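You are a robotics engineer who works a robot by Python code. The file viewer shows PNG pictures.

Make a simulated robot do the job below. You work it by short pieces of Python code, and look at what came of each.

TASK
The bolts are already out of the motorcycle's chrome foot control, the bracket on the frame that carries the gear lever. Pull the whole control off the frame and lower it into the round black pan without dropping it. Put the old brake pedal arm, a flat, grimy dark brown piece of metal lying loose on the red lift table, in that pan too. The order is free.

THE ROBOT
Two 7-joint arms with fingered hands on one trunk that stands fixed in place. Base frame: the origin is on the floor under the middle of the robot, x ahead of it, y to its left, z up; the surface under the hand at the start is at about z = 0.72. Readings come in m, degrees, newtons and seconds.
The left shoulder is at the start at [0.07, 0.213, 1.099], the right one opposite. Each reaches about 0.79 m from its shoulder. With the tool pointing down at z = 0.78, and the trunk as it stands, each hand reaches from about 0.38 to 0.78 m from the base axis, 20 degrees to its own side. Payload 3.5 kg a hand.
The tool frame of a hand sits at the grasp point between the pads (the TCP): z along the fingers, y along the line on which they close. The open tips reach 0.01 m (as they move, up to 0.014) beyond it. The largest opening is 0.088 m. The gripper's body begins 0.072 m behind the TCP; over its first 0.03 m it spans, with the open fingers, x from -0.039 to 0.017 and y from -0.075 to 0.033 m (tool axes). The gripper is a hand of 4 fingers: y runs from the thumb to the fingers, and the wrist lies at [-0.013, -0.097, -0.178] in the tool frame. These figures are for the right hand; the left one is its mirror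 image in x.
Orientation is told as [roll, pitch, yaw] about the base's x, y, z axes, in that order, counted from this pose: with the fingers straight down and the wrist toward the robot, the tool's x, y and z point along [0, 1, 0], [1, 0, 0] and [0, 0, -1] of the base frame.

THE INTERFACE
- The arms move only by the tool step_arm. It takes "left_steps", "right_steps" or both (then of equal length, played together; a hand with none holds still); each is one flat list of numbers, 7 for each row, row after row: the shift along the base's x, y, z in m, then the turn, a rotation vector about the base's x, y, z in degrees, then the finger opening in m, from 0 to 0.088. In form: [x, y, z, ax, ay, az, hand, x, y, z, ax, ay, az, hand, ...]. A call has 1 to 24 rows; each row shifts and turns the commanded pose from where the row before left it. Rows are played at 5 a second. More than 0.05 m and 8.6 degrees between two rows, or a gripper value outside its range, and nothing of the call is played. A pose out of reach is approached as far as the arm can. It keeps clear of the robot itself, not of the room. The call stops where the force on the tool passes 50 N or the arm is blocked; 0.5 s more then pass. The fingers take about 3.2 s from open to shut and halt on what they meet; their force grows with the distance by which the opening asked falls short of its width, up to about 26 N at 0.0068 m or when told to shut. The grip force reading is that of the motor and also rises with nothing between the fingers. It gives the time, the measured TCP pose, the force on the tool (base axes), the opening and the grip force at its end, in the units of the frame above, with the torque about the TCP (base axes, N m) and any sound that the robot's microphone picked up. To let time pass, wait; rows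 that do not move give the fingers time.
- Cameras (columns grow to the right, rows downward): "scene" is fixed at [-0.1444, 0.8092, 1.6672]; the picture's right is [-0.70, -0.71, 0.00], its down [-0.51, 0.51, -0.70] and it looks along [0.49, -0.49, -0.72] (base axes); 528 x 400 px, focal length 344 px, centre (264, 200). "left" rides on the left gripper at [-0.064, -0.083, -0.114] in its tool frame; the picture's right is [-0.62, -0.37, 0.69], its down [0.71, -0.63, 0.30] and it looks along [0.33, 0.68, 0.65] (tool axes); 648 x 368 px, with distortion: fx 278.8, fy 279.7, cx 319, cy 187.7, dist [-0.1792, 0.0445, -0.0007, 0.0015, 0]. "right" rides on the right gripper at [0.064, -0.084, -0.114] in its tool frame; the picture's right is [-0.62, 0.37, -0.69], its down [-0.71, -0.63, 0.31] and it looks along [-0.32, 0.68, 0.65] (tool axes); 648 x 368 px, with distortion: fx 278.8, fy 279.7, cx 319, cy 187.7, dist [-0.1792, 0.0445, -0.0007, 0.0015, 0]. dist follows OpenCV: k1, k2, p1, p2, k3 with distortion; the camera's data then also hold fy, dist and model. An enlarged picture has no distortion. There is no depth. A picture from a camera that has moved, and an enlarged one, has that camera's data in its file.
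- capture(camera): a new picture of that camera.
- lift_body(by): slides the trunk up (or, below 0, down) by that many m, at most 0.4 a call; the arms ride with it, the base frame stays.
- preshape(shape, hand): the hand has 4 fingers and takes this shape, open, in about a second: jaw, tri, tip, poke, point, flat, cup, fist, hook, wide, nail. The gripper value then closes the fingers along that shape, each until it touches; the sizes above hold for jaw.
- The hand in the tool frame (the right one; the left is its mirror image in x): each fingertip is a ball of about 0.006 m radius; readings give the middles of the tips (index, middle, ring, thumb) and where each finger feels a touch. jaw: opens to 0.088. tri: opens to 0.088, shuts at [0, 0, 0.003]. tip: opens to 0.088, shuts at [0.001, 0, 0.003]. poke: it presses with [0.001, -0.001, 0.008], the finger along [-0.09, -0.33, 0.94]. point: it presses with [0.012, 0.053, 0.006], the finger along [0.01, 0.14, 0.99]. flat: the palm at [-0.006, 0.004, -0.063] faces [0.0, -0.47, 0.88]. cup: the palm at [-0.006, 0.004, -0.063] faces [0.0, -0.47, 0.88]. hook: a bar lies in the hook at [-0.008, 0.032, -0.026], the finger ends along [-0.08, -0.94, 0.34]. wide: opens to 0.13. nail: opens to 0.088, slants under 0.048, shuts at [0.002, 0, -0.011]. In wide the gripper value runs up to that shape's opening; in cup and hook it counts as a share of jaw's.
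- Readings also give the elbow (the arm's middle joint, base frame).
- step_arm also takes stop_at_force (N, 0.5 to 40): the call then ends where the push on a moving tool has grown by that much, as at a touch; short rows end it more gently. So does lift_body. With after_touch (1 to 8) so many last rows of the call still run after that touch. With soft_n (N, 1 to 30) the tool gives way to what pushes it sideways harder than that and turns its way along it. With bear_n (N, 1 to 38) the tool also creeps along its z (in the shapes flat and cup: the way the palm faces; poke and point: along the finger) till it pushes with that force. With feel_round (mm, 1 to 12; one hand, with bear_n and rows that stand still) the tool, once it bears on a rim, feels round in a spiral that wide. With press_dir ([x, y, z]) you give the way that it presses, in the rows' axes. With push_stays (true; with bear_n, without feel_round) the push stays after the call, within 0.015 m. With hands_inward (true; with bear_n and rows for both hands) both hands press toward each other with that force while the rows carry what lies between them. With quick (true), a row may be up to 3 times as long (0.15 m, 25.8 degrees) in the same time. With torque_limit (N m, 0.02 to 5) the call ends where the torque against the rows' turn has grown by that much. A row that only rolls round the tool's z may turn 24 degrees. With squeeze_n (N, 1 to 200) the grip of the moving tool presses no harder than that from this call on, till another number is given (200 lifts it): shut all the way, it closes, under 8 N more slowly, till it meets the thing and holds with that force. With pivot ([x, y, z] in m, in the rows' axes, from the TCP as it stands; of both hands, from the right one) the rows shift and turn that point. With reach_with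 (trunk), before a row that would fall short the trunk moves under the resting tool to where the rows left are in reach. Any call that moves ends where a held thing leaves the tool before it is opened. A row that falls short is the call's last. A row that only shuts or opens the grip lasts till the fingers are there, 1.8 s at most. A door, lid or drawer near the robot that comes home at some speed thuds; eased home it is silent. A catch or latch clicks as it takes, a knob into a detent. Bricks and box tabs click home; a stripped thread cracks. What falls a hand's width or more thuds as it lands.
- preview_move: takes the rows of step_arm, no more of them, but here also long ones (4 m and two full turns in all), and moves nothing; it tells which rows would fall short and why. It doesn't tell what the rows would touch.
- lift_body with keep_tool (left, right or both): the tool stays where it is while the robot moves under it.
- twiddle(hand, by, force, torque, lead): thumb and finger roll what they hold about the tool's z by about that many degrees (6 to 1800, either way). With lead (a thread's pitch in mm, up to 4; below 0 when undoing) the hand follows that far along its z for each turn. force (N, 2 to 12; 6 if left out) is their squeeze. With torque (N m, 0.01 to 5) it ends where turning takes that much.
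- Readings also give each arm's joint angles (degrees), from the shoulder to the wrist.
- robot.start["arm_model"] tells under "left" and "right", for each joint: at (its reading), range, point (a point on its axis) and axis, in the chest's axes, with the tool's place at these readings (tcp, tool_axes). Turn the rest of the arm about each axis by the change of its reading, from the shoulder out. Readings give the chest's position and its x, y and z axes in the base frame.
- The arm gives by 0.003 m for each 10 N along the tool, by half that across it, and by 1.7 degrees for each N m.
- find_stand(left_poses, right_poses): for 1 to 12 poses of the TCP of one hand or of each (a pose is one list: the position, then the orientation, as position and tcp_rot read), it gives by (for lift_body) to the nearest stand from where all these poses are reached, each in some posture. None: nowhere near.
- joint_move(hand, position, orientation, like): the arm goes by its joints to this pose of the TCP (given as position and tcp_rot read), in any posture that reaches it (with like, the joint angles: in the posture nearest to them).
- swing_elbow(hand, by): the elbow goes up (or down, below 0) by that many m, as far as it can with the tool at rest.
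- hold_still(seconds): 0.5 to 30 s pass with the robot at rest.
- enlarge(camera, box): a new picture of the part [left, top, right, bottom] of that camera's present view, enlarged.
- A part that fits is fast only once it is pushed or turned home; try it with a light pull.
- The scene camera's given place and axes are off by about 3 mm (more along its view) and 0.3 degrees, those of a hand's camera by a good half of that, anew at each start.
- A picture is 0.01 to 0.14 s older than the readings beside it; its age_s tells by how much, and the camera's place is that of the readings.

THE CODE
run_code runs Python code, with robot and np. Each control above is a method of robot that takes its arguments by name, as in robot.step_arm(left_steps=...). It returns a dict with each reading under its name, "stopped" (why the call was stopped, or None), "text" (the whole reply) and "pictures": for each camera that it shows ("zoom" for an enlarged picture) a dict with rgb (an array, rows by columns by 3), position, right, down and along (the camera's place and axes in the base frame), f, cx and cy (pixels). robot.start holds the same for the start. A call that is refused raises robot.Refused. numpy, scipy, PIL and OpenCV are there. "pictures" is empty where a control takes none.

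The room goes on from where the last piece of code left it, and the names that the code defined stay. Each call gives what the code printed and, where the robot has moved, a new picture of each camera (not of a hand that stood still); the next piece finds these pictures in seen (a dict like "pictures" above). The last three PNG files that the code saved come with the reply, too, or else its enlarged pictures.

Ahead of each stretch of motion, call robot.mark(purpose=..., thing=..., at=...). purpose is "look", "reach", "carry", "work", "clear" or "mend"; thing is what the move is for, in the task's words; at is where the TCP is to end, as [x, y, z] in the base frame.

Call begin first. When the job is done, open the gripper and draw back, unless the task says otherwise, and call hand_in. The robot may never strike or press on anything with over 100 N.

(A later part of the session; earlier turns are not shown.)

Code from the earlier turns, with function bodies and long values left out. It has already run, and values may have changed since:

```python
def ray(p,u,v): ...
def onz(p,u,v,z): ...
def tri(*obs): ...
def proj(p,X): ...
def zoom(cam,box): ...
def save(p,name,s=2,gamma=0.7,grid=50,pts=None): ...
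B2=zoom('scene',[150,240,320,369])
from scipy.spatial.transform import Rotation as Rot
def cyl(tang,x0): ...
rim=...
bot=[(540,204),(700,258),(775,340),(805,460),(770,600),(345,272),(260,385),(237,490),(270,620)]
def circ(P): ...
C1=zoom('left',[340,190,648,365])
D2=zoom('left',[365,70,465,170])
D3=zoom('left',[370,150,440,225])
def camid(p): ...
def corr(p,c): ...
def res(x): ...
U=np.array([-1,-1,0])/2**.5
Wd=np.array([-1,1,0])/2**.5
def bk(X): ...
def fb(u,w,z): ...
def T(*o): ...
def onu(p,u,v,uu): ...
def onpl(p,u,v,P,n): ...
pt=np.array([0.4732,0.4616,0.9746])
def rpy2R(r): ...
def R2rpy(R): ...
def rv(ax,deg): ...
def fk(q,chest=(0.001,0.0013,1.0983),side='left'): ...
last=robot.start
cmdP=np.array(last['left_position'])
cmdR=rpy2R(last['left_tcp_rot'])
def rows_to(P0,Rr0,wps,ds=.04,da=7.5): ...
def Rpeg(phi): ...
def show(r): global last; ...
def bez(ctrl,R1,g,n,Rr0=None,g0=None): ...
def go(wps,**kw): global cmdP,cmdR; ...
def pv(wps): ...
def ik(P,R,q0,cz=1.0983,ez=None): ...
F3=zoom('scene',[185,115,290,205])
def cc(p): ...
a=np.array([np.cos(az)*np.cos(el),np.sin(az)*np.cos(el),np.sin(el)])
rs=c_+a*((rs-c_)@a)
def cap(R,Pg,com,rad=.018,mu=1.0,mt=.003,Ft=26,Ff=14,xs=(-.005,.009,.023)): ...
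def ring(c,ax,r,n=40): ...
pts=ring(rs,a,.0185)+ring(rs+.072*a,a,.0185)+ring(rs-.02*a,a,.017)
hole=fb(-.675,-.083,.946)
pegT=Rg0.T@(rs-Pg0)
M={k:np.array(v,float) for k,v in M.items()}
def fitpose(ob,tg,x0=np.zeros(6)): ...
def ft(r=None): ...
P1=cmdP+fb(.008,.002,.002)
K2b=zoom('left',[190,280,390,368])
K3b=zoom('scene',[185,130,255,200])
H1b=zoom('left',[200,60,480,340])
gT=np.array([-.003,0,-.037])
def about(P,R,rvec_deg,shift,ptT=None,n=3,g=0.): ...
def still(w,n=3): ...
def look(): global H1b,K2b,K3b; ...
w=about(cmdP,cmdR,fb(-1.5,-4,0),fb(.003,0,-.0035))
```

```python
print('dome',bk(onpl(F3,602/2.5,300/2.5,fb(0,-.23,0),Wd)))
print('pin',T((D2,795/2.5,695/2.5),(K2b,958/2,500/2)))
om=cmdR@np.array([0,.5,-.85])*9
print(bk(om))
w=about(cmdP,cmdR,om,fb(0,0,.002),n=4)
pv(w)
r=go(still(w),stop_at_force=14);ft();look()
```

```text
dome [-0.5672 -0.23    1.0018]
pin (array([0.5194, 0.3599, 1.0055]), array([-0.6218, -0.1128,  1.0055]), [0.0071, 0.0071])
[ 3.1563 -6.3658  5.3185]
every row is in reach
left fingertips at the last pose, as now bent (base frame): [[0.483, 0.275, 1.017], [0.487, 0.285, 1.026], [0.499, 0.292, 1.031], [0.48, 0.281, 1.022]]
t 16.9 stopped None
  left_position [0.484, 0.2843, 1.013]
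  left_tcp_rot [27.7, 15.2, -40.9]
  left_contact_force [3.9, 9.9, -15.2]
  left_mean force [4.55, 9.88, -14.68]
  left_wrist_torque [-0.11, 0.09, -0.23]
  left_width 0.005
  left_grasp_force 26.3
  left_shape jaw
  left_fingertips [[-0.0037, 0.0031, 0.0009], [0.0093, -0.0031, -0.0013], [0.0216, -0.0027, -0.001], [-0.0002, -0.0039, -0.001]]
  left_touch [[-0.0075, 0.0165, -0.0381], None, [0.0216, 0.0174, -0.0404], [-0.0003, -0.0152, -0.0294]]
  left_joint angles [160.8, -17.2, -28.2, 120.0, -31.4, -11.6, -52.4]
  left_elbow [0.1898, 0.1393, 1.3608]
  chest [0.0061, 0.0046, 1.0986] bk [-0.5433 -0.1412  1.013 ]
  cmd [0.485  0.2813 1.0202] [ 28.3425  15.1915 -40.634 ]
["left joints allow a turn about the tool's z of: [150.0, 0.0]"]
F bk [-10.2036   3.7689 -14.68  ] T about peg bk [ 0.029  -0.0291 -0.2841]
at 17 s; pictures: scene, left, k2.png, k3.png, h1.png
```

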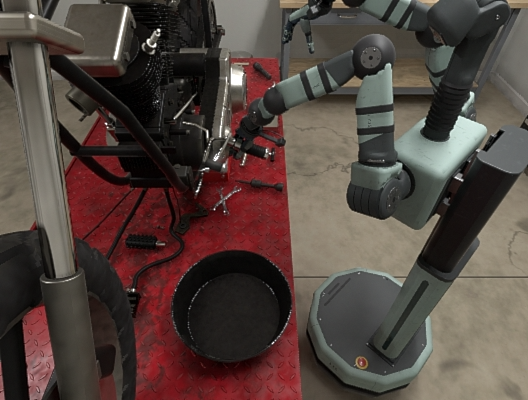

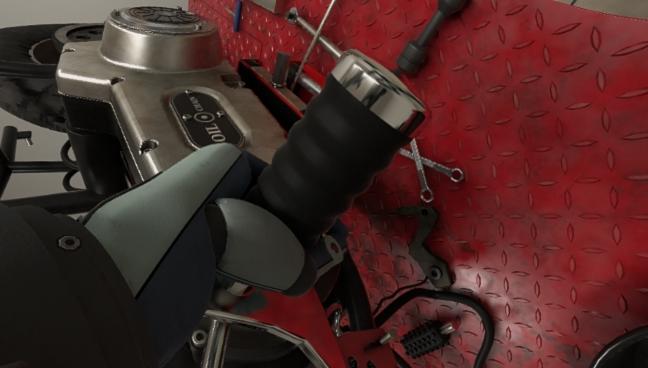

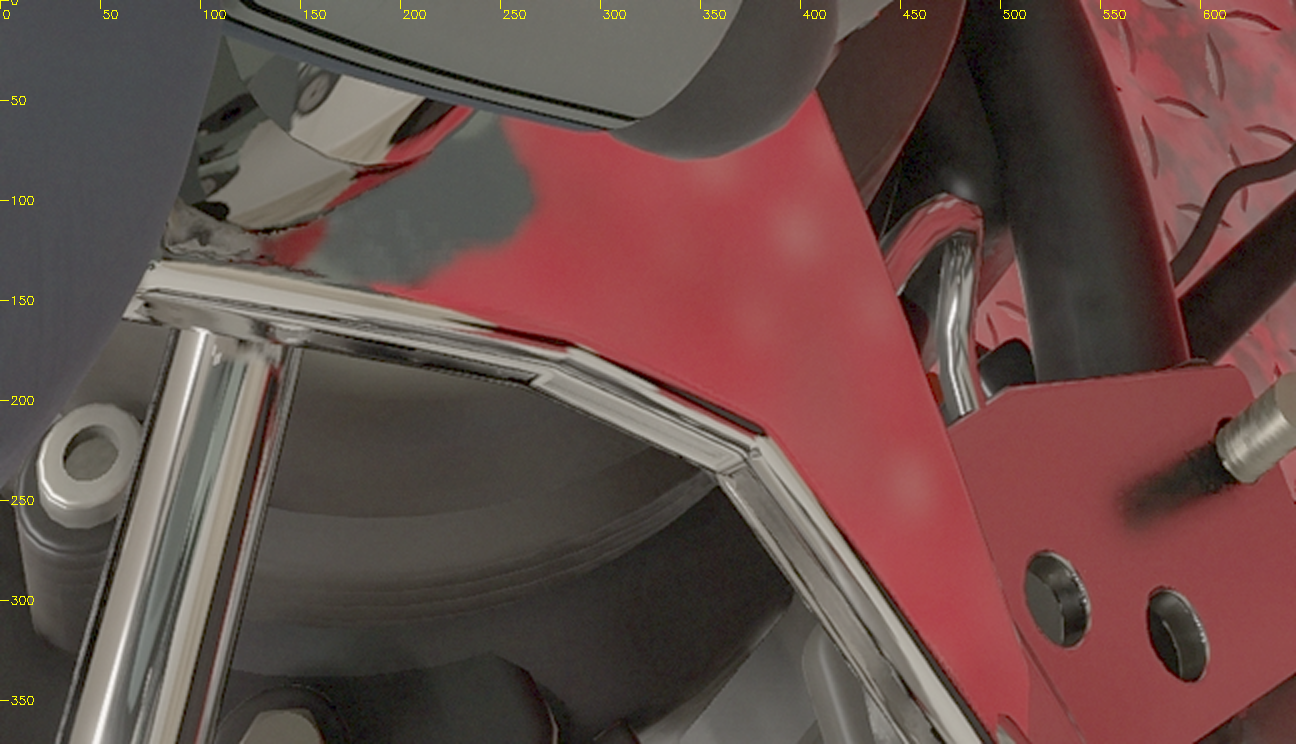

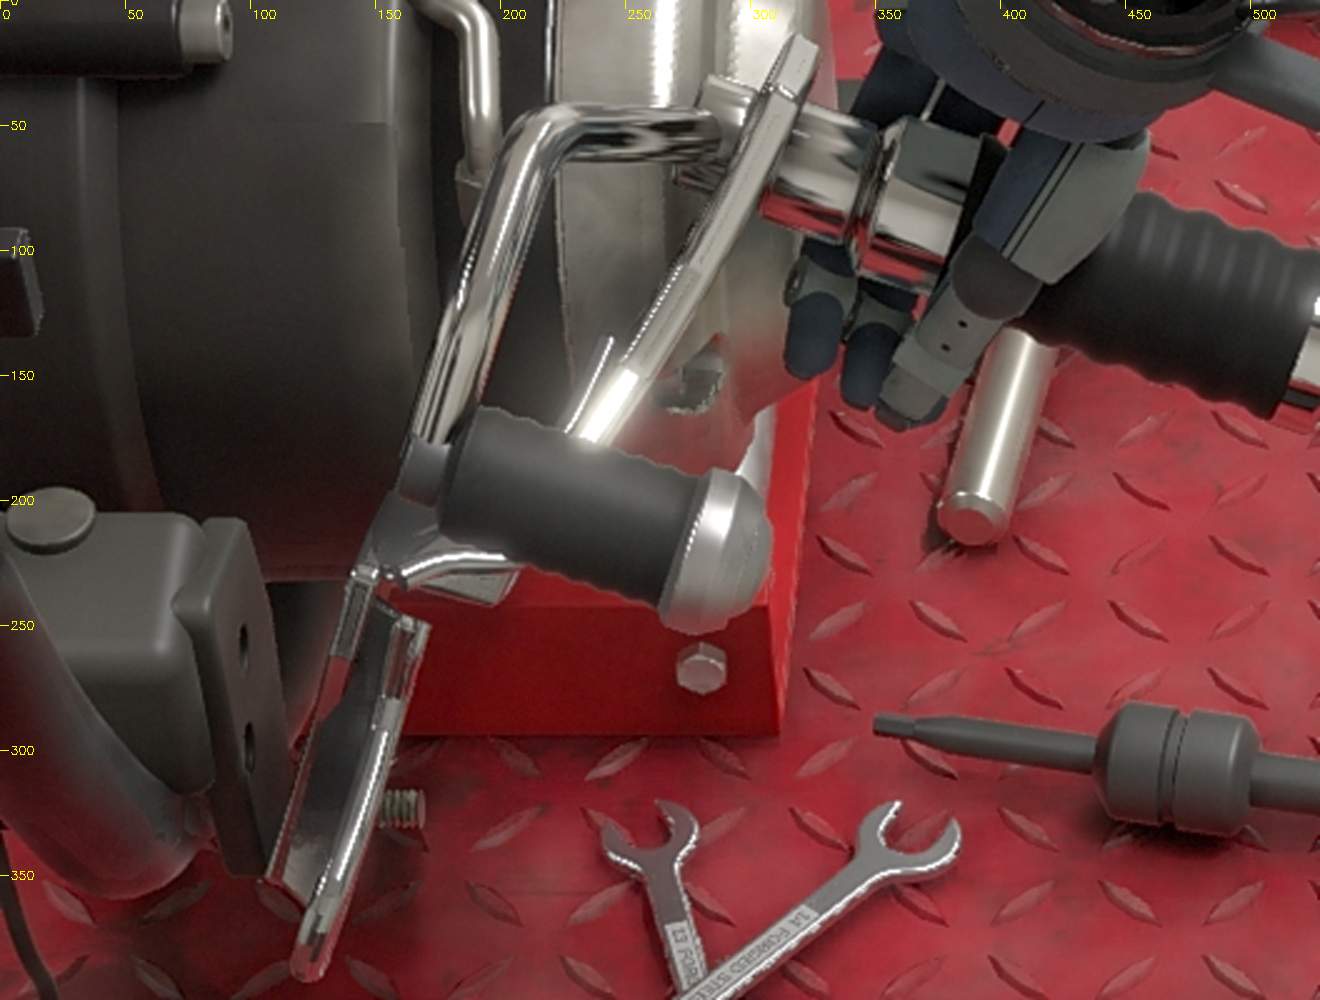

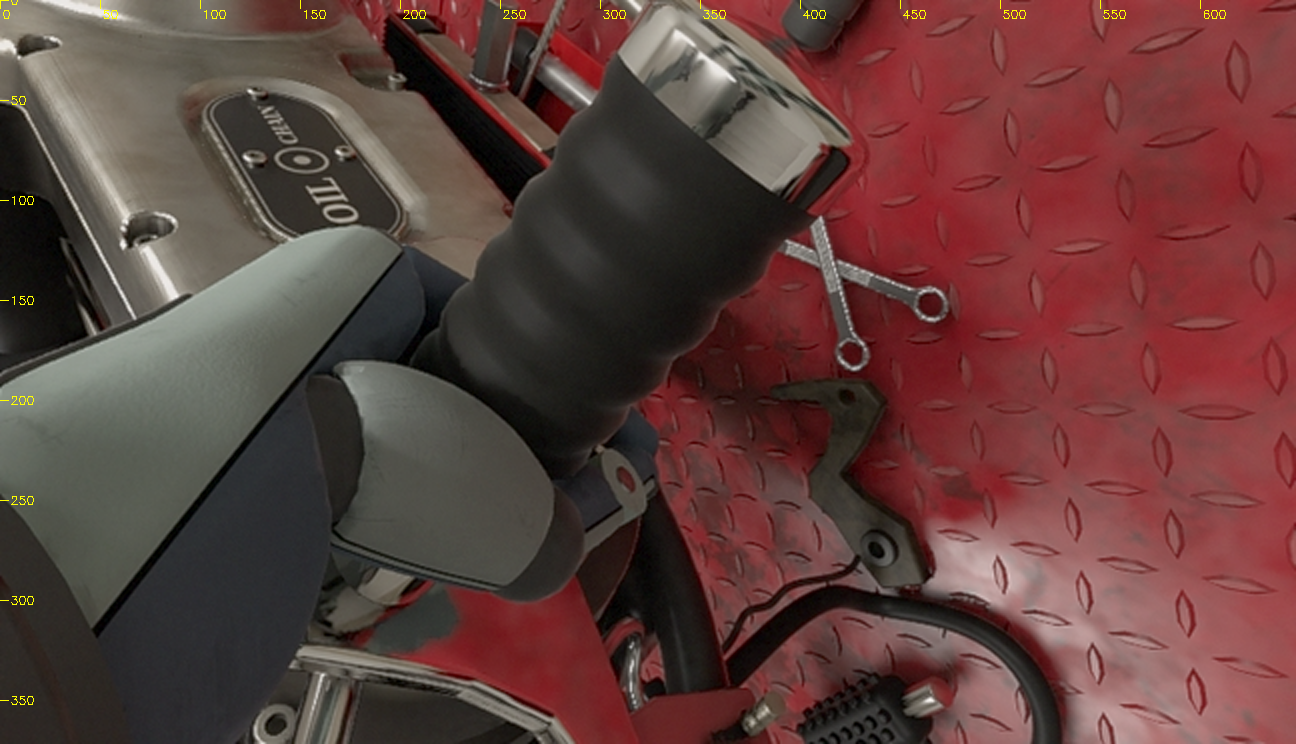

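```python
ob=[('edge1',K2b,553/2,368/2),('edge2',K2b,735/2,463/2),('mcorner',K2b,1235/2,368/2),('loop',K2b,960/2,205/2),('top',K2b,140/2,303/2),
('tip',K3b,307/2.5,968/2.5),('notch',K3b,385/2.5,728/2.5),('sbase',K3b,425/2.5,472/2.5),('top',K3b,786/2.5,95/2.5),('edge2',K3b,627/2.5,372/2.5),('lowrear',K3b,610/2.5,340/2.5)]
xx,Wn=fitpose(ob,[(H1b,615/2,58/2),(H1b,823/2,220/2),(H1b,478/2,255/2),(H1b,668/2,385/2)])
for k in Wn: print(k,bk(Wn[k]),bk(Wn[k]-M[k]))
an=(Wn['pend']-Wn['rs'])/.087;print(bk(an))
for n,q in dict(h1=(1057,598),h2=(1178,635),stud=(1238,452),c1=(1010,387),c2=(945,425),c3=(1235,366)).items():
    print(n,bk(onpl(K2b,q[0]/2,q[1]/2,Wn['mcorner'],an)))
N1=zoom('left',[315,315,405,368]);save(N1,'n1.png',gamma=.5)
N2=zoom('right',[0,40,70,140]);save(N2,'n2.png',gamma=.6)
N3=zoom('scene',[183,168,213,200]);save(N3,'n3.png',gamma=.5)
print(last['text'])
```

```text
shift [0.0015 0.0018 0.0018] rot [-9.0115 -8.5042  5.6439] rms 0.6364337560214486
edge1 [-0.5856 -0.125   1.0558] [-0.0033  0.0016  0.0038]
edge2 [-0.5982 -0.112   1.0397] [-0.0025  0.0014  0.0029]
top [-0.5659 -0.1418  1.0871] [-0.0047  0.0021  0.0049]
loop [-0.6373 -0.1289  0.9797] [-0.001   0.0004  0.0022]
lowrear [-0.6046 -0.1227  1.0385] [-0.0027  0.0015  0.0031]
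mcorner [-0.6715 -0.0926  0.9358] [ 0.0013 -0.0001 -0.0001]
tip [-0.659  -0.0074  0.9722] [ 0.002   0.0008 -0.0024]
notch [-0.6448 -0.0469  1.0005] [ 0.0002  0.0013 -0.0007]
bend [-0.6064 -0.0918  1.1128] [-0.0044  0.0039  0.0021]
sbase [-0.6295 -0.0438  1.0694] [-0.0019  0.0031 -0.0002]
scap [-0.5697 -0.0424  1.0501] [-0.0012  0.0011  0.0016]
lugtip [-0.5664 -0.1815  1.0697] [-0.0051  0.0015  0.0062]
rs [-0.5325 -0.1526  1.0471] [-0.0036  0.      0.0063]
pend [-0.4502 -0.1408  1.0216] [-0.0025 -0.0028  0.0085]
hole [-0.6738 -0.0827  0.9455] [ 0.0012  0.0003 -0.0005]
mfront [-0.6759 -0.0597  0.9455] [ 0.0017  0.0003 -0.0013]
[ 0.9462  0.1361 -0.2936]
h1 [-0.6553 -0.0855  0.9912]
h2 [-0.6617 -0.073   0.9763]
stud [-0.6694 -0.0837  0.9465]
c1 [-0.6557 -0.1084  0.9795]
c2 [-0.6513 -0.1091  0.9931]
c3 [-0.6714 -0.0926  0.936 ]
time_s: 16.9
left_position: [0.484, 0.2843, 1.013]
left_tcp_rot: [27.7, 15.2, -40.9]
left_contact_force: [3.9, 9.9, -15.2]
left_mean force: [4.55, 9.88, -14.68]
left_wrist_torque: [-0.11, 0.09, -0.23]
left_width: 0.005
left_grasp_force: 26.3
left_shape: jaw
left_fingertips: [[-0.0037, 0.0031, 0.0009], [0.0093, -0.0031, -0.0013], [0.0216, -0.0027, -0.001], [-0.0002, -0.0039, -0.001]]
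left_touch: [[-0.0075, 0.0165, -0.0381], -, [0.0216, 0.0174, -0.0404], [-0.0003, -0.0152, -0.0294]]
left_joint angles: [160.8, -17.2, -28.2, 120.0, -31.4, -11.6, -52.4]
left_elbow: [0.1898, 0.1393, 1.3608]
right_position: [0.4928, 0.0245, 1.2661]
right_tcp_rot: [-0.3, 0.3, 0.0]
right_contact_force: [1.0, 0.2, 0.0]
right_mean force: [0.08, -0.01, -0.07]
right_wrist_torque: [-0.04, 0.03, 0.0]
right_width: 0.0877
right_grasp_force: 0.1
right_shape: jaw
right_fingertips: [[0.0052, 0.0487, 0.0021], [-0.009, 0.0501, 0.0028], [-0.0229, 0.0501, 0.0003], [0.0002, -0.0507, 0.0016]]
right_joint angles: [162.5, -15.0, 43.3, 53.3, 63.4, -59.9, -21.9]
right_elbow: [0.1749, -0.1161, 1.3593]
left joints allow a turn about the tool's z of: [150.0, 0.0]
trunk travel left (down, up): [-0.662, 0.178]
chest position: [0.0061, 0.0046, 1.0986]
chest axes: [[1.0, 0.0, -0.0053], [0.0, 1.0, -0.0041], [0.0053, 0.0041, 1.0]]
at 17 s; pictures: n1.png, n2.png, n3.png
```

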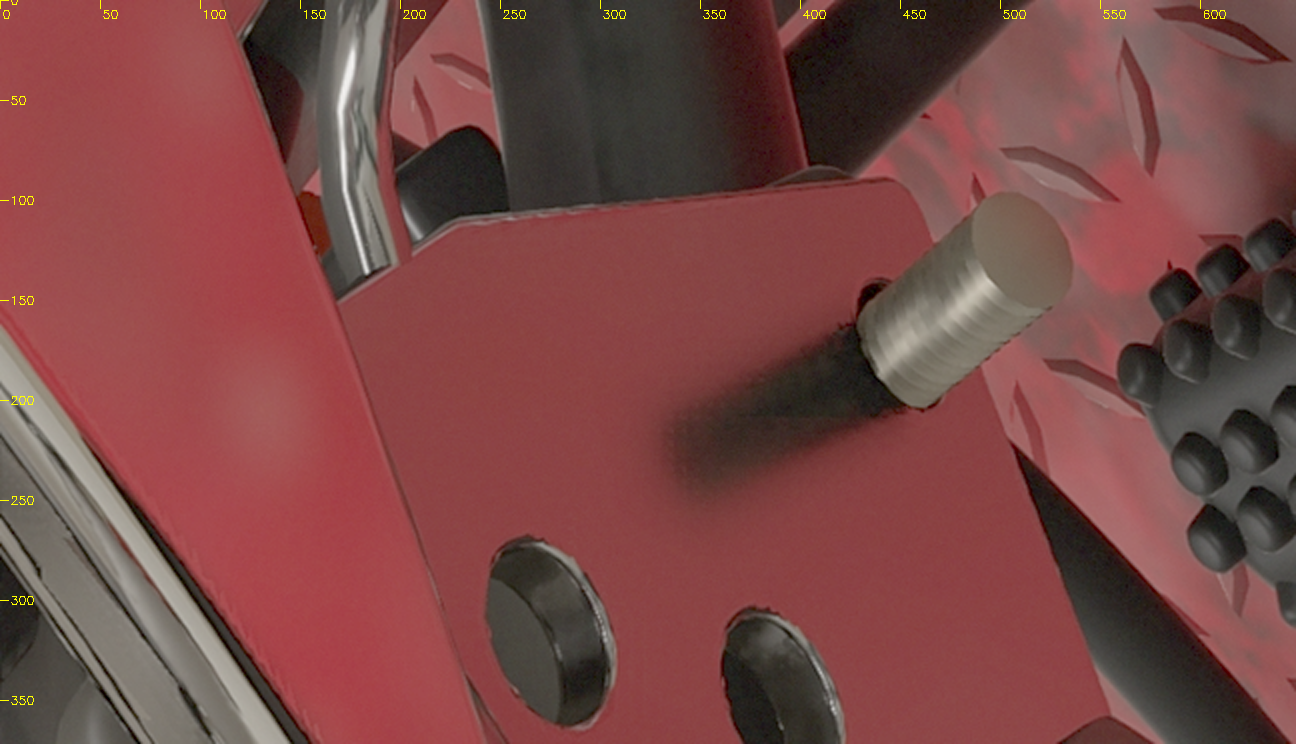

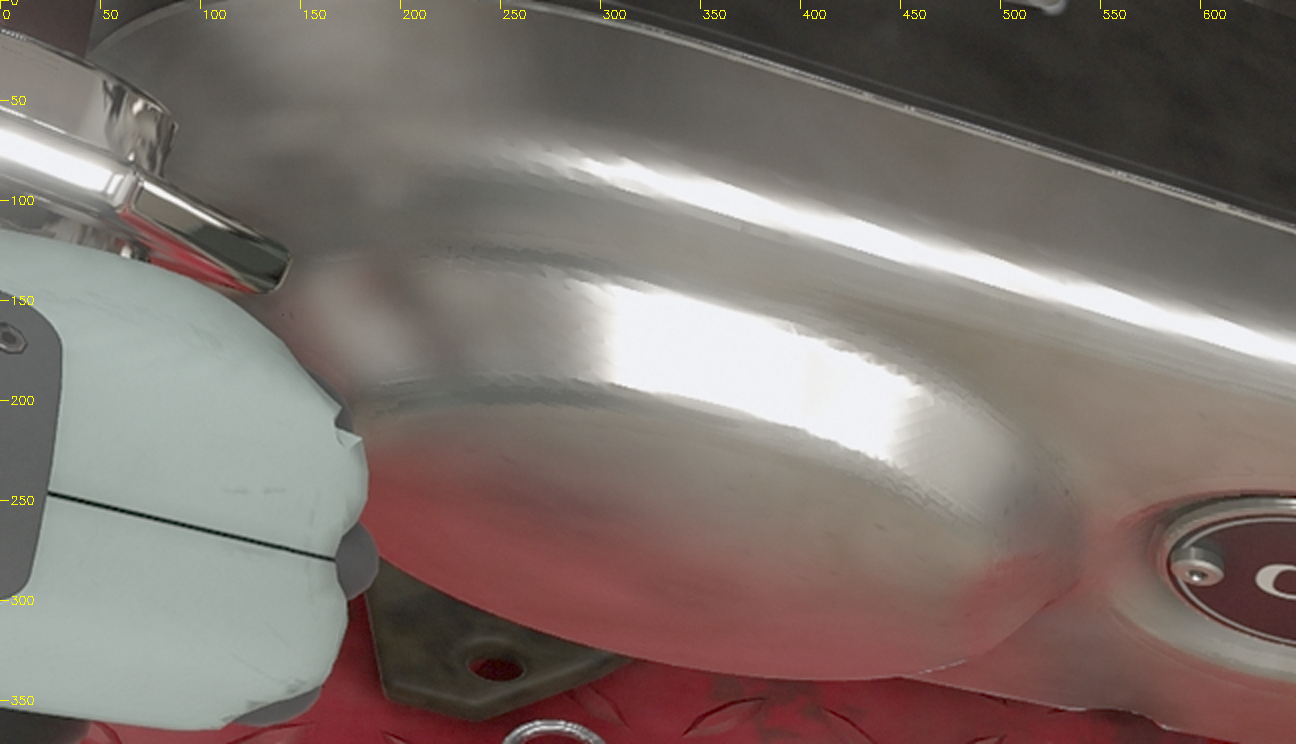

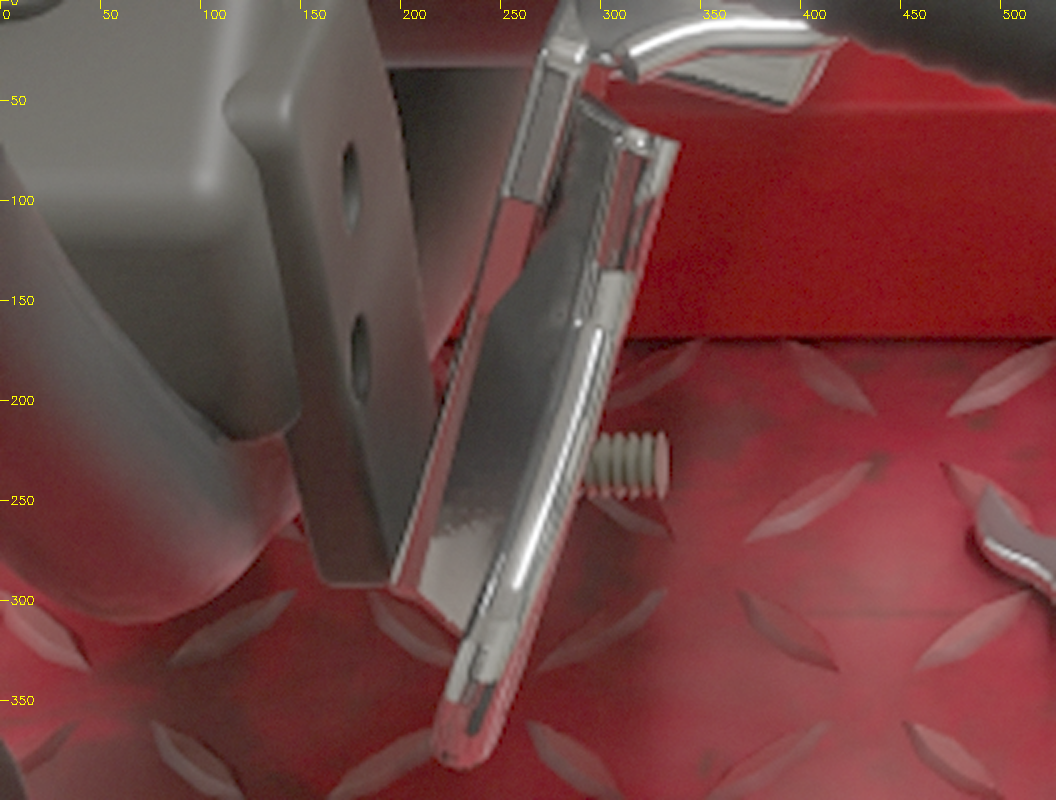

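```python
from scipy.spatial import ConvexHull
print(bk(onpl(N1,1108/2,716/2,Wn['mcorner'],an)))
for q in [(830,720),(800,830),(755,915),(815,500)]:
    print('front plate lower edge',bk(onpl(D3,q[0]/2.5,q[1]/2.5,pt+.003*a,a)))
HP=[];HN=[]
def add(n,P):
    for p in np.atleast_2d(P): HP.append(p);HN.append(n)
add('mcorner',[M['mcorner'],M['mcorner']-.005*a]);add('mfront',[fb(-.674,-.05,.955)]);add('tip',[pt,fb(-.665,-.02,.963)])
add('pend',ring(rs+.085*a,a,.018,16));add('scap',ring(M['scap']-.005*a,a,.015,12));add('bend',M['bend']+np.array([0,0,.005]));add('lugtip',M['lugtip']);add('loop',M['loop']);add('sbase',M['sbase']-.004*a)
add('mtop',[fb(-.649,-.07,1.024),fb(-.659,-.109,.979)]);add('boss',ring(rs-.062*a,a,.015,12));add('top',M['top'])
HP=np.array(HP);h=ConvexHull(HP)
for com in (fb(-.555,-.118,1.025),fb(-.575,-.108,1.02)):
    print('com')
    for s_,eq in zip(h.simplices,h.equations):
        d=-(eq[:3]@com+eq[3]);p=com+eq[:3]*d;A_=HP[s_]
        lam=np.linalg.lstsq(np.r_[A_.T,np.ones((1,3))],np.r_[p,1],rcond=None)[0]
        ar=np.linalg.norm(np.cross(A_[1]-A_[0],A_[2]-A_[0]))
        mg=[lam[i]*ar/np.linalg.norm(A_[(i+1)%3]-A_[(i+2)%3]) for i in range(3)]
        if min(mg)>-.006 and len({HN[i] for i in s_})==3: print([HN[i] for i in s_],'down',bk(eq[:3]),'h',round(d,4),'margins',np.round(mg,3))
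```

```text
[-0.6723 -0.0576  0.9493]
front plate lower edge [-0.6581 -0.0406  0.9567]
front plate lower edge [-0.6606 -0.0266  0.9568]
front plate lower edge [-0.6591 -0.0136  0.9681]
front plate lower edge [-0.6427 -0.0567  0.9933]
com
['mcorner', 'tip', 'pend'] down [ 0.3136  0.303  -0.8999] h 0.051 margins [0.014 0.015 0.14 ]
['boss', 'mtop', 'mcorner'] down [-0.706  -0.7067  0.0462] h 0.0649 margins [ 0.045 -0.006  0.009]
['boss', 'mtop', 'bend'] down [-0.8157 -0.4338  0.3827] h 0.0633 margins [0.049 0.037 0.013]
['scap', 'pend', 'tip'] down [ 0.4958  0.8021 -0.3328] h 0.0523 margins [0.009 0.077 0.028]
['pend', 'top', 'lugtip'] down [ 0.3728 -0.4008  0.8369] h 0.0559 margins [ 0.029  0.037 -0.004]
['pend', 'top', 'bend'] down [ 0.3912 -0.2787  0.8771] h 0.055 margins [0.028 0.016 0.011]
['pend', 'boss', 'loop'] down [-0.0384 -0.861  -0.5071] h 0.037 margins [0.053 0.018 0.04 ]
['pend', 'scap', 'bend'] down [0.5093 0.4083 0.7576] h 0.0539 margins [0.068 0.019 0.028]
com
['sbase', 'scap', 'tip'] down [-0.1557  0.8966  0.4145] h 0.0841 margins [0.009 0.048 0.006]
['top', 'lugtip', 'bend'] down [ 0.2255 -0.4204  0.8789] h 0.0728 margins [ 0.021 -0.005 -0.003]
['scap', 'sbase', 'bend'] down [-0.0228  0.674   0.7384] h 0.0796 margins [ 0.046 -0.003  0.022]
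['mcorner', 'tip', 'pend'] down [ 0.3136  0.303  -0.8999] h 0.0497 margins [0.016 0.022 0.117]
['boss', 'loop', 'mcorner'] down [-0.5982 -0.795  -0.1011] h 0.0579 margins [ 0.008  0.007 -0.003]
['boss', 'mtop', 'mcorner'] down [-0.706  -0.7067  0.0462] h 0.0581 margins [0.029 0.005 0.001]
['boss', 'mtop', 'bend'] down [-0.8157 -0.4338  0.3827] h 0.0533 margins [0.032 0.055 0.019]
['scap', 'pend', 'tip'] down [ 0.4958  0.8021 -0.3328] h 0.0525 margins [0.007 0.065 0.039]
['pend', 'top', 'bend'] down [ 0.3912 -0.2787  0.8771] h 0.07 margins [0.021 0.015 0.017]
['pend', 'boss', 'loop'] down [-0.0384 -0.861  -0.5071] h 0.0423 margins [0.04  0.013 0.056]
['pend', 'scap', 'bend'] down [0.5093 0.4083 0.7576] h 0.0638 margins [0.048 0.031 0.025]
at 17 s; pictures: none, as the robot has not moved
```

```python
bt=circ(np.array([onz(cc(B2),u/2,v/2,.723) for u,v in bot]));print('bot scene',bt)
botL=[(580,432),(470,455),(390,520),(356,620),(368,740),(750,465),(900,565),(1050,735)]
rimL=[(530,361),(350,408),(290,478),(231,630),(243,740),(870,468),(980,545),(1100,655),(1175,738),(700,388)]
print('bot left',circ(np.array([onz(cc(C1),u/2,v/2,.723) for u,v in botL])))
for z in (.80,.81,.82): print(z,circ(np.array([onz(cc(B2),u/2,v/2,z) for u,v in rim])),circ(np.array([onz(cc(C1),u/2,v/2,z) for u,v in rimL])))
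off=np.array([.0018,.0018,.0007])
Prel=rs-cmdR@(pegT+xx[:3])+off
dn=fb(.3136,.303,-.8999);dn/=np.linalg.norm(dn)
def align(p,q):
    ax=np.cross(p,q);return rv(ax,np.degrees(np.arctan2(np.linalg.norm(ax),p@q)))
Qd=align(dn,np.array([0,0,-1.]))
pan=np.array([.239,.543,.723])
for phi in (30,35,42):
    R=Rpeg(phi);G=rs+a*.001+R[:,2]*.026
    print('phi',phi)
    w0=[(Prel,cmdR,0.,1),(G+off,R,.04,3),(G+U*.07+[0,0,.01],R,0.,2)]
    for yaw in (0,25,50):
        Q=rv([0,0,1],yaw)@Qd
        H_=(HP-G)@Q.T;mid=(Q@(pt-G)+Q@(rs+.087*a-G))/2
        Pf=np.r_[pan[:2]-mid[:2],pan[2]-H_[:,2].min()];Rf=Q@R
        w=w0+[(Pf+[0,0,.17],Rf,0.,10),(Pf,Rf,0.,4)]
        cam=Pf+Rf@[-.064,-.083,-.114];wr=Pf+Rf@[.013,-.097,-.178]
        print(yaw,Pf,R2rpy(Rf),'cam r,z',np.linalg.norm(cam[:2]-pan[:2]).round(3),cam[2].round(3),'wrist',wr,np.linalg.norm(wr[:2]-pan[:2]).round(3))
        print(robot.preview_move(left_steps=rows_to(cmdP,cmdR,w))['text'].split('\n')[0])
```

```text
bot scene (array([0.2384, 0.5408]), np.float64(0.13242853852527525), np.float64(0.0007647979596996557))
bot left (array([0.2421, 0.5381]), np.float64(0.1317659661155722), np.float64(0.0009910750923648576))
0.8 (array([0.2407, 0.5394]), np.float64(0.16224779914865664), np.float64(0.0005701433232881845)) (array([0.2412, 0.5396]), np.float64(0.16196914061515685), np.float64(0.001355491739513268))
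0.81 (array([0.2362, 0.5424]), np.float64(0.16037592365503334), np.float64(0.0005635655002279305)) (array([0.2419, 0.5362]), np.float64(0.15890519108899528), np.float64(0.0013298500755690047))
0.82 (array([0.2318, 0.5455]), np.float64(0.15850404816140953), np.float64(0.0005569876771676621)) (array([0.2427, 0.5329]), np.float64(0.15584124156283574), np.float64(0.001304208411624704))
phi 30
0 [0.2604 0.4827 0.7701] [ 39.6792   9.1202 -38.7212] cam r,z 0.157 0.83 wrist [0.1388 0.4474 0.929 ] 0.139
left hand would fall short: row 11, 12, 13, 14, 15, 16, 17, 18, 19, 20 (row 11: joint 4, 5 at its end (1 is at the shoulder); short by 0.02 m and 2.0 degrees; another posture of the arm reaches the last pose; with reach_with the robot looks for a place from which the rows are in reach)
25 [0.2839 0.4974 0.7701] [ 39.6792   9.1202 -13.7212] cam r,z 0.157 0.83 wrist [0.1886 0.414  0.929 ] 0.139
left hand would fall short: row 12, 13, 14, 15, 16, 17, 18 (row 12: joint 1, 4, 5 at its end (1 is at the shoulder); short by 0.027 m and 3.0 degrees; another posture of the arm reaches the last pose; with reach_with the robot looks for a place from which the rows are in reach)
50 [0.2989 0.5207 0.7701] [39.6792  9.1202 11.2788] cam r,z 0.157 0.83 wrist [0.2479 0.4048 0.929 ] 0.139
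left hand would fall short: row 13, 14, 15, 16 (row 13: joint 1, 5 at its end (1 is at the shoulder); short by 0.032 m and 5.0 degrees; another posture of the arm reaches the last pose; with reach_with the robot looks for a place from which the rows are in reach)
phi 35
0 [0.2586 0.4841 0.7706] [ 40.3063  12.9519 -35.4478] cam r,z 0.16 0.834 wrist [0.1469 0.4344 0.9328] 0.142
left hand would fall short: row 11, 12, 13, 14, 15, 16, 17, 18, 19 (row 11: joint 1, 4, 5 at its end (1 is at the shoulder); short by 0.011 m and 1.0 degrees; another posture of the arm reaches the last pose; with reach_with the robot looks for a place from which the rows are in reach)
25 [0.2817 0.4979 0.7706] [ 40.3063  12.9519 -10.4478] cam r,z 0.16 0.834 wrist [0.2014 0.4057 0.9328] 0.142
left hand would fall short: row 12, 13, 14, 15, 16, 17 (row 12: joint 1, 4, 5 at its end (1 is at the shoulder); short by 0.012 m and 1.0 degrees; another posture of the arm reaches the last pose; with reach_with the robot looks for a place from which the rows are in reach)
50 [0.2967 0.5202 0.7706] [40.3063 12.9519 14.5522] cam r,z 0.16 0.834 wrist [0.263  0.4027 0.9328] 0.142
left hand would fall short: row 13, 14, 15, 16 (row 13: joint 1, 5 at its end (1 is at the shoulder); short by 0.006 m and 1.0 degrees; another posture of the arm reaches the last pose; with reach_with the robot looks for a place from which the rows are in reach)
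phi 42
0 [0.2561 0.4857 0.7714] [ 41.5886  18.2422 -30.6865] cam r,z 0.165 0.838 wrist [0.1597 0.4169 0.9364] 0.149
left hand would fall short: row 12, 13, 14, 15, 16, 17, 18, 19 (row 12: joint 1, 4 at its end (1 is at the shoulder); short by 0.032 m and 3.0 degrees; another posture of the arm reaches the last pose; with reach_with the robot looks for a place from which the rows are in reach)
25 [0.2787 0.4983 0.7714] [41.5886 18.2422 -5.6865] cam r,z 0.165 0.838 wrist [0.2204 0.3952 0.9364] 0.149
left hand would fall short: row 13, 14, 15, 16 (row 13: joint 1, 4, 5 at its end (1 is at the shoulder); short by 0.022 m and 2.0 degrees; another posture of the arm reaches the last pose; with reach_with the robot looks for a place from which the rows are in reach)
50 [0.2938 0.5193 0.7714] [41.5886 18.2422 19.3135] cam r,z 0.165 0.838 wrist [0.2846 0.4011 0.9364] 0.149
every row is in reach
at 17 s; pictures: scene
```

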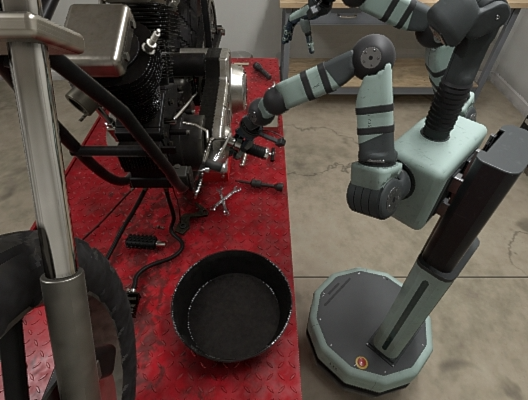

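```python
pan=np.array([.241,.5395,.723])
R=Rpeg(42);G=rs+a*.001+R[:,2]*.026
w=[(Prel,cmdR,0.,2),(Prel,cmdR,.034,1),(G+off,R,.04,5)]
pv(w)
robot.mark(purpose='mend',thing='chrome foot control',at=[float(v) for v in G])
r=go(w);look()
Pl=np.array(last['left_position']);Rl_=rpy2R(last['left_tcp_rot']);print('peg in tool',Rl_.T@(rs-Pl),Rl_.T@a)
save(cc(H1b),'h1.png',pts=pts)
```

```text
every row is in reach
left fingertips at the last pose, as now bent (base frame): [[0.475, 0.28, 1.02], [0.482, 0.288, 1.029], [0.492, 0.295, 1.033], [0.474, 0.284, 1.027]]
t 20.3 stopped None
  left_position [0.4769, 0.281, 1.0247]
  left_tcp_rot [24.4, 39.2, -39.0]
  left_contact_force [-0.2, 0.3, -0.2]
  left_wrist_torque [0.04, -0.01, -0.02]
  left_width 0.0391
  left_grasp_force 0.0
  left_shape jaw
  left_fingertips [[-0.005, 0.0269, 0.0032], [0.0095, 0.0264, 0.0045], [0.0229, 0.0265, -0.0002], [-0.0003, -0.0258, 0.0023]]
  left_joint angles [157.4, -15.1, -13.9, 104.7, -7.5, -41.1, -53.8]
  left_elbow [0.207, 0.1434, 1.3553]
  chest [0.0036, 0.0016, 1.099] bk [-0.5359 -0.1385  1.0247]
  cmd [0.4781 0.2851 1.0229] [ 24.3637  39.3593 -39.1763]
["left joints allow a turn about the tool's z of: [130.0, -10.0]"]
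peg in tool [ 0.0009  0.0002 -0.0225] [-1.     -0.0033  0.0013]
at 20 s; pictures: scene, left, k2.png, k3.png, h1.png
```

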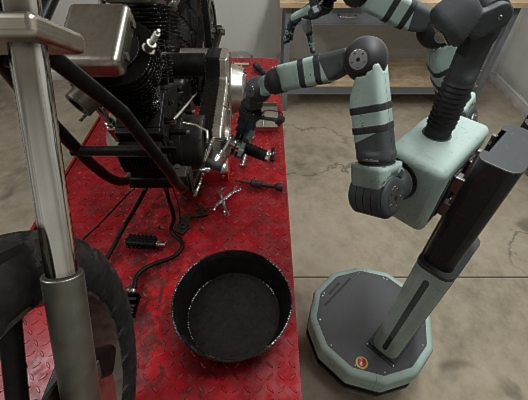

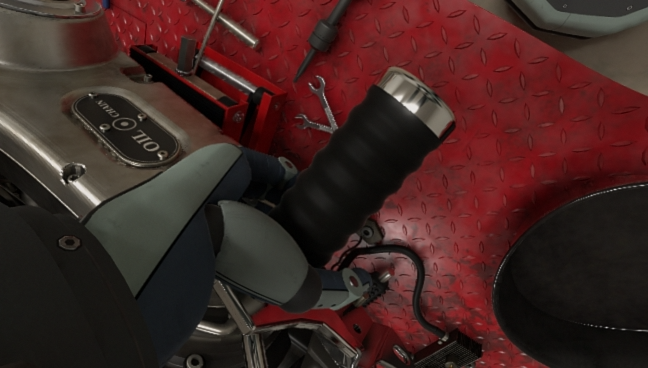

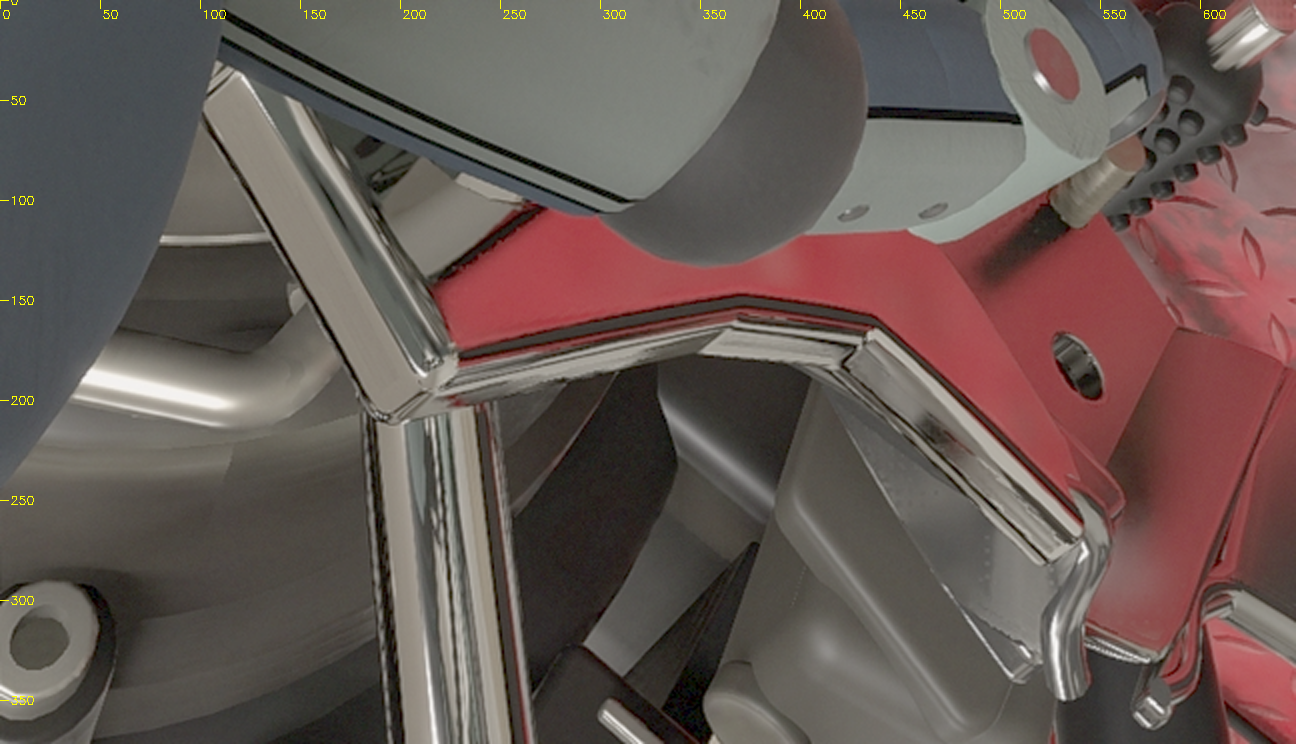

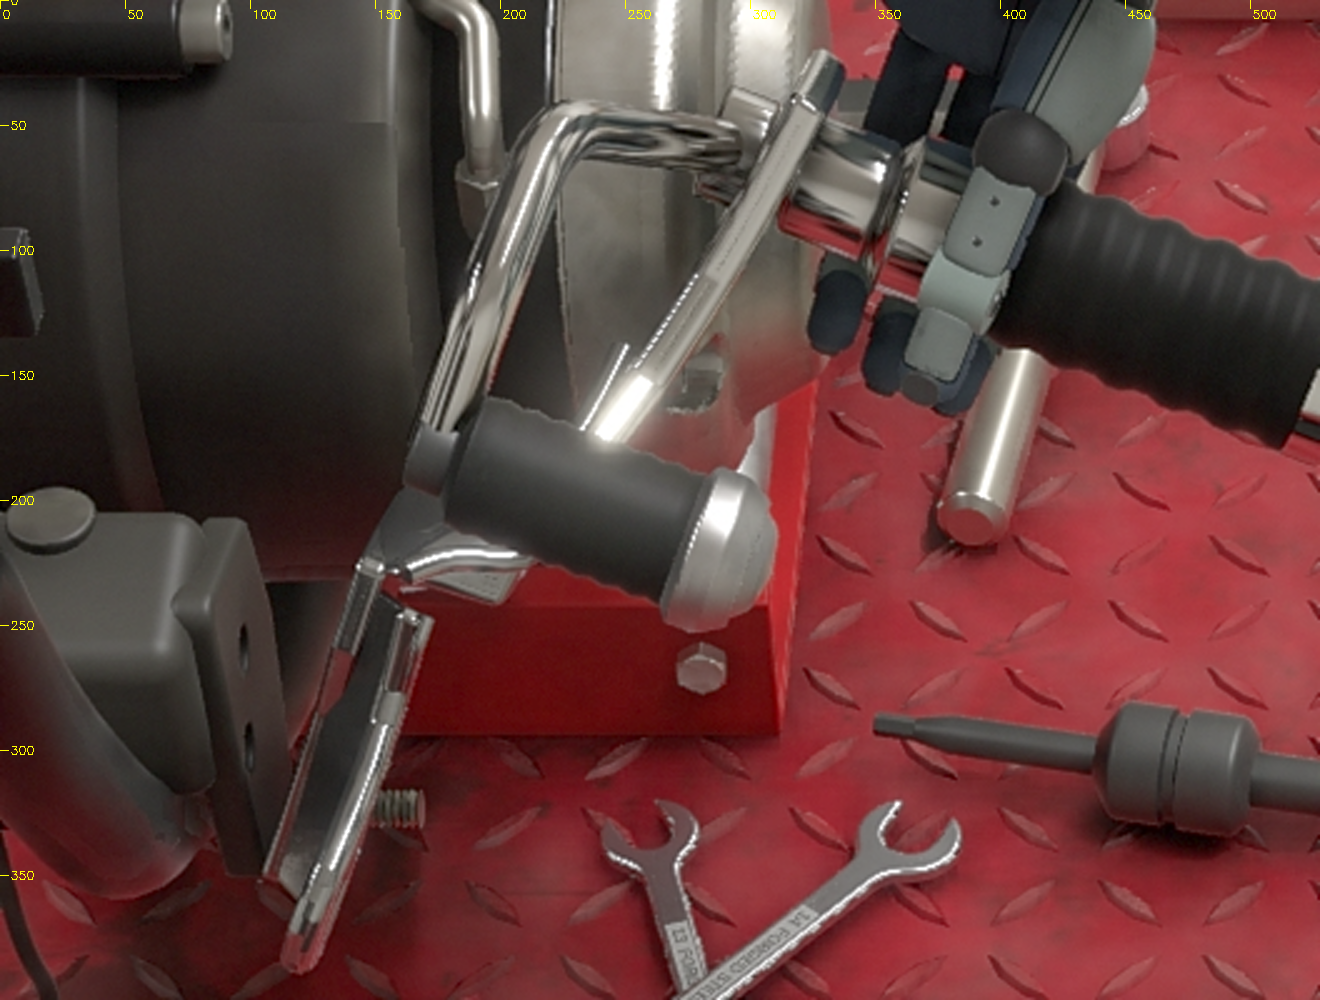

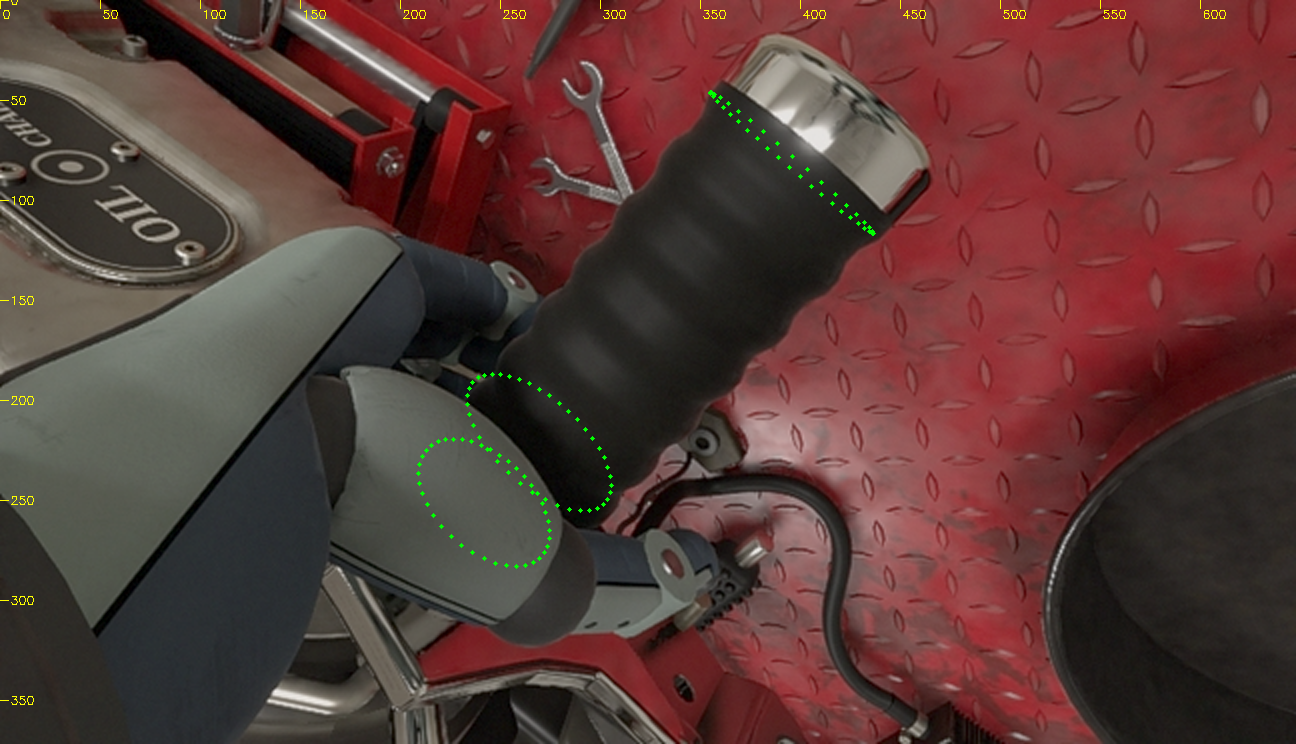

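```python
r=go([(cmdP,cmdR,0.0,3)])
Pg0=np.array(last['left_position']);Rg0=rpy2R(last['left_tcp_rot'])
pegT=Rg0.T@(rs-Pg0);MT={k:Rg0.T@(v-Pg0) for k,v in M.items()};aT=Rg0.T@a;gT=pegT.copy()
cmdG=cmdP.copy();cmdRG=cmdR.copy()
def ft(r=None):
    r=r or last
    F=np.array(r.get('left_mean force',r['left_contact_force']));Tq=np.array(r['left_wrist_torque']);P=np.array(r['left_position']);Rl=rpy2R(r['left_tcp_rot'])
    rr=Rl@pegT;Tp=Tq-np.cross(rr,F);Ts=Tq-np.cross(hole-P,F)
    print('F bk',bk(F),'T about peg bk',bk(Tp),'hand moment about stud',-bk(Ts))
    print('peg moved',bk(P+rr-rs),'rot',bk(np.degrees(Rot.from_matrix(Rl@Rg0.T).as_rotvec())))
ft();look()
```

```text
t 22.6 stopped None
  left_position [0.4749, 0.2851, 1.0236]
  left_tcp_rot [24.5, 39.0, -38.7]
  left_contact_force [-4.3, 4.6, 0.5]
  left_mean force [-0.83, 0.98, 0.28]
  left_wrist_torque [-0.12, -0.19, 0.07]
  left_width 0.0105
  left_grasp_force 25.7
  left_shape jaw
  left_fingertips [[-0.0042, 0.0051, 0.001], [0.0076, -0.0022, -0.0008], [0.0226, 0.0018, -0.0005], [-0.0004, -0.0102, -0.001]]
  left_touch [[-0.0059, 0.0157, -0.0205], None, None, [-0.0008, -0.0152, -0.0206]]
  left_joint angles [157.4, -15.0, -14.2, 105.1, -7.5, -40.7, -53.9]
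  left_elbow [0.2048, 0.143, 1.3547]
  chest [0.0027, 0.0024, 1.0988] bk [-0.5374 -0.1342  1.0236]
  cmd [0.4781 0.2851 1.0229] [ 24.3637  39.3593 -39.1763]
["left joints allow a turn about the tool's z of: [130.0, -10.0]"]
F bk [-0.1061  1.2799  0.28  ] T about peg bk [ 0.192  -0.0537  0.0789] hand moment about stud [-0.3329  0.0027  0.1007]
peg moved [0. 0. 0.] rot [0. 0. 0.]
at 23 s; pictures: scene, left, k2.png, k3.png, h1.png
```

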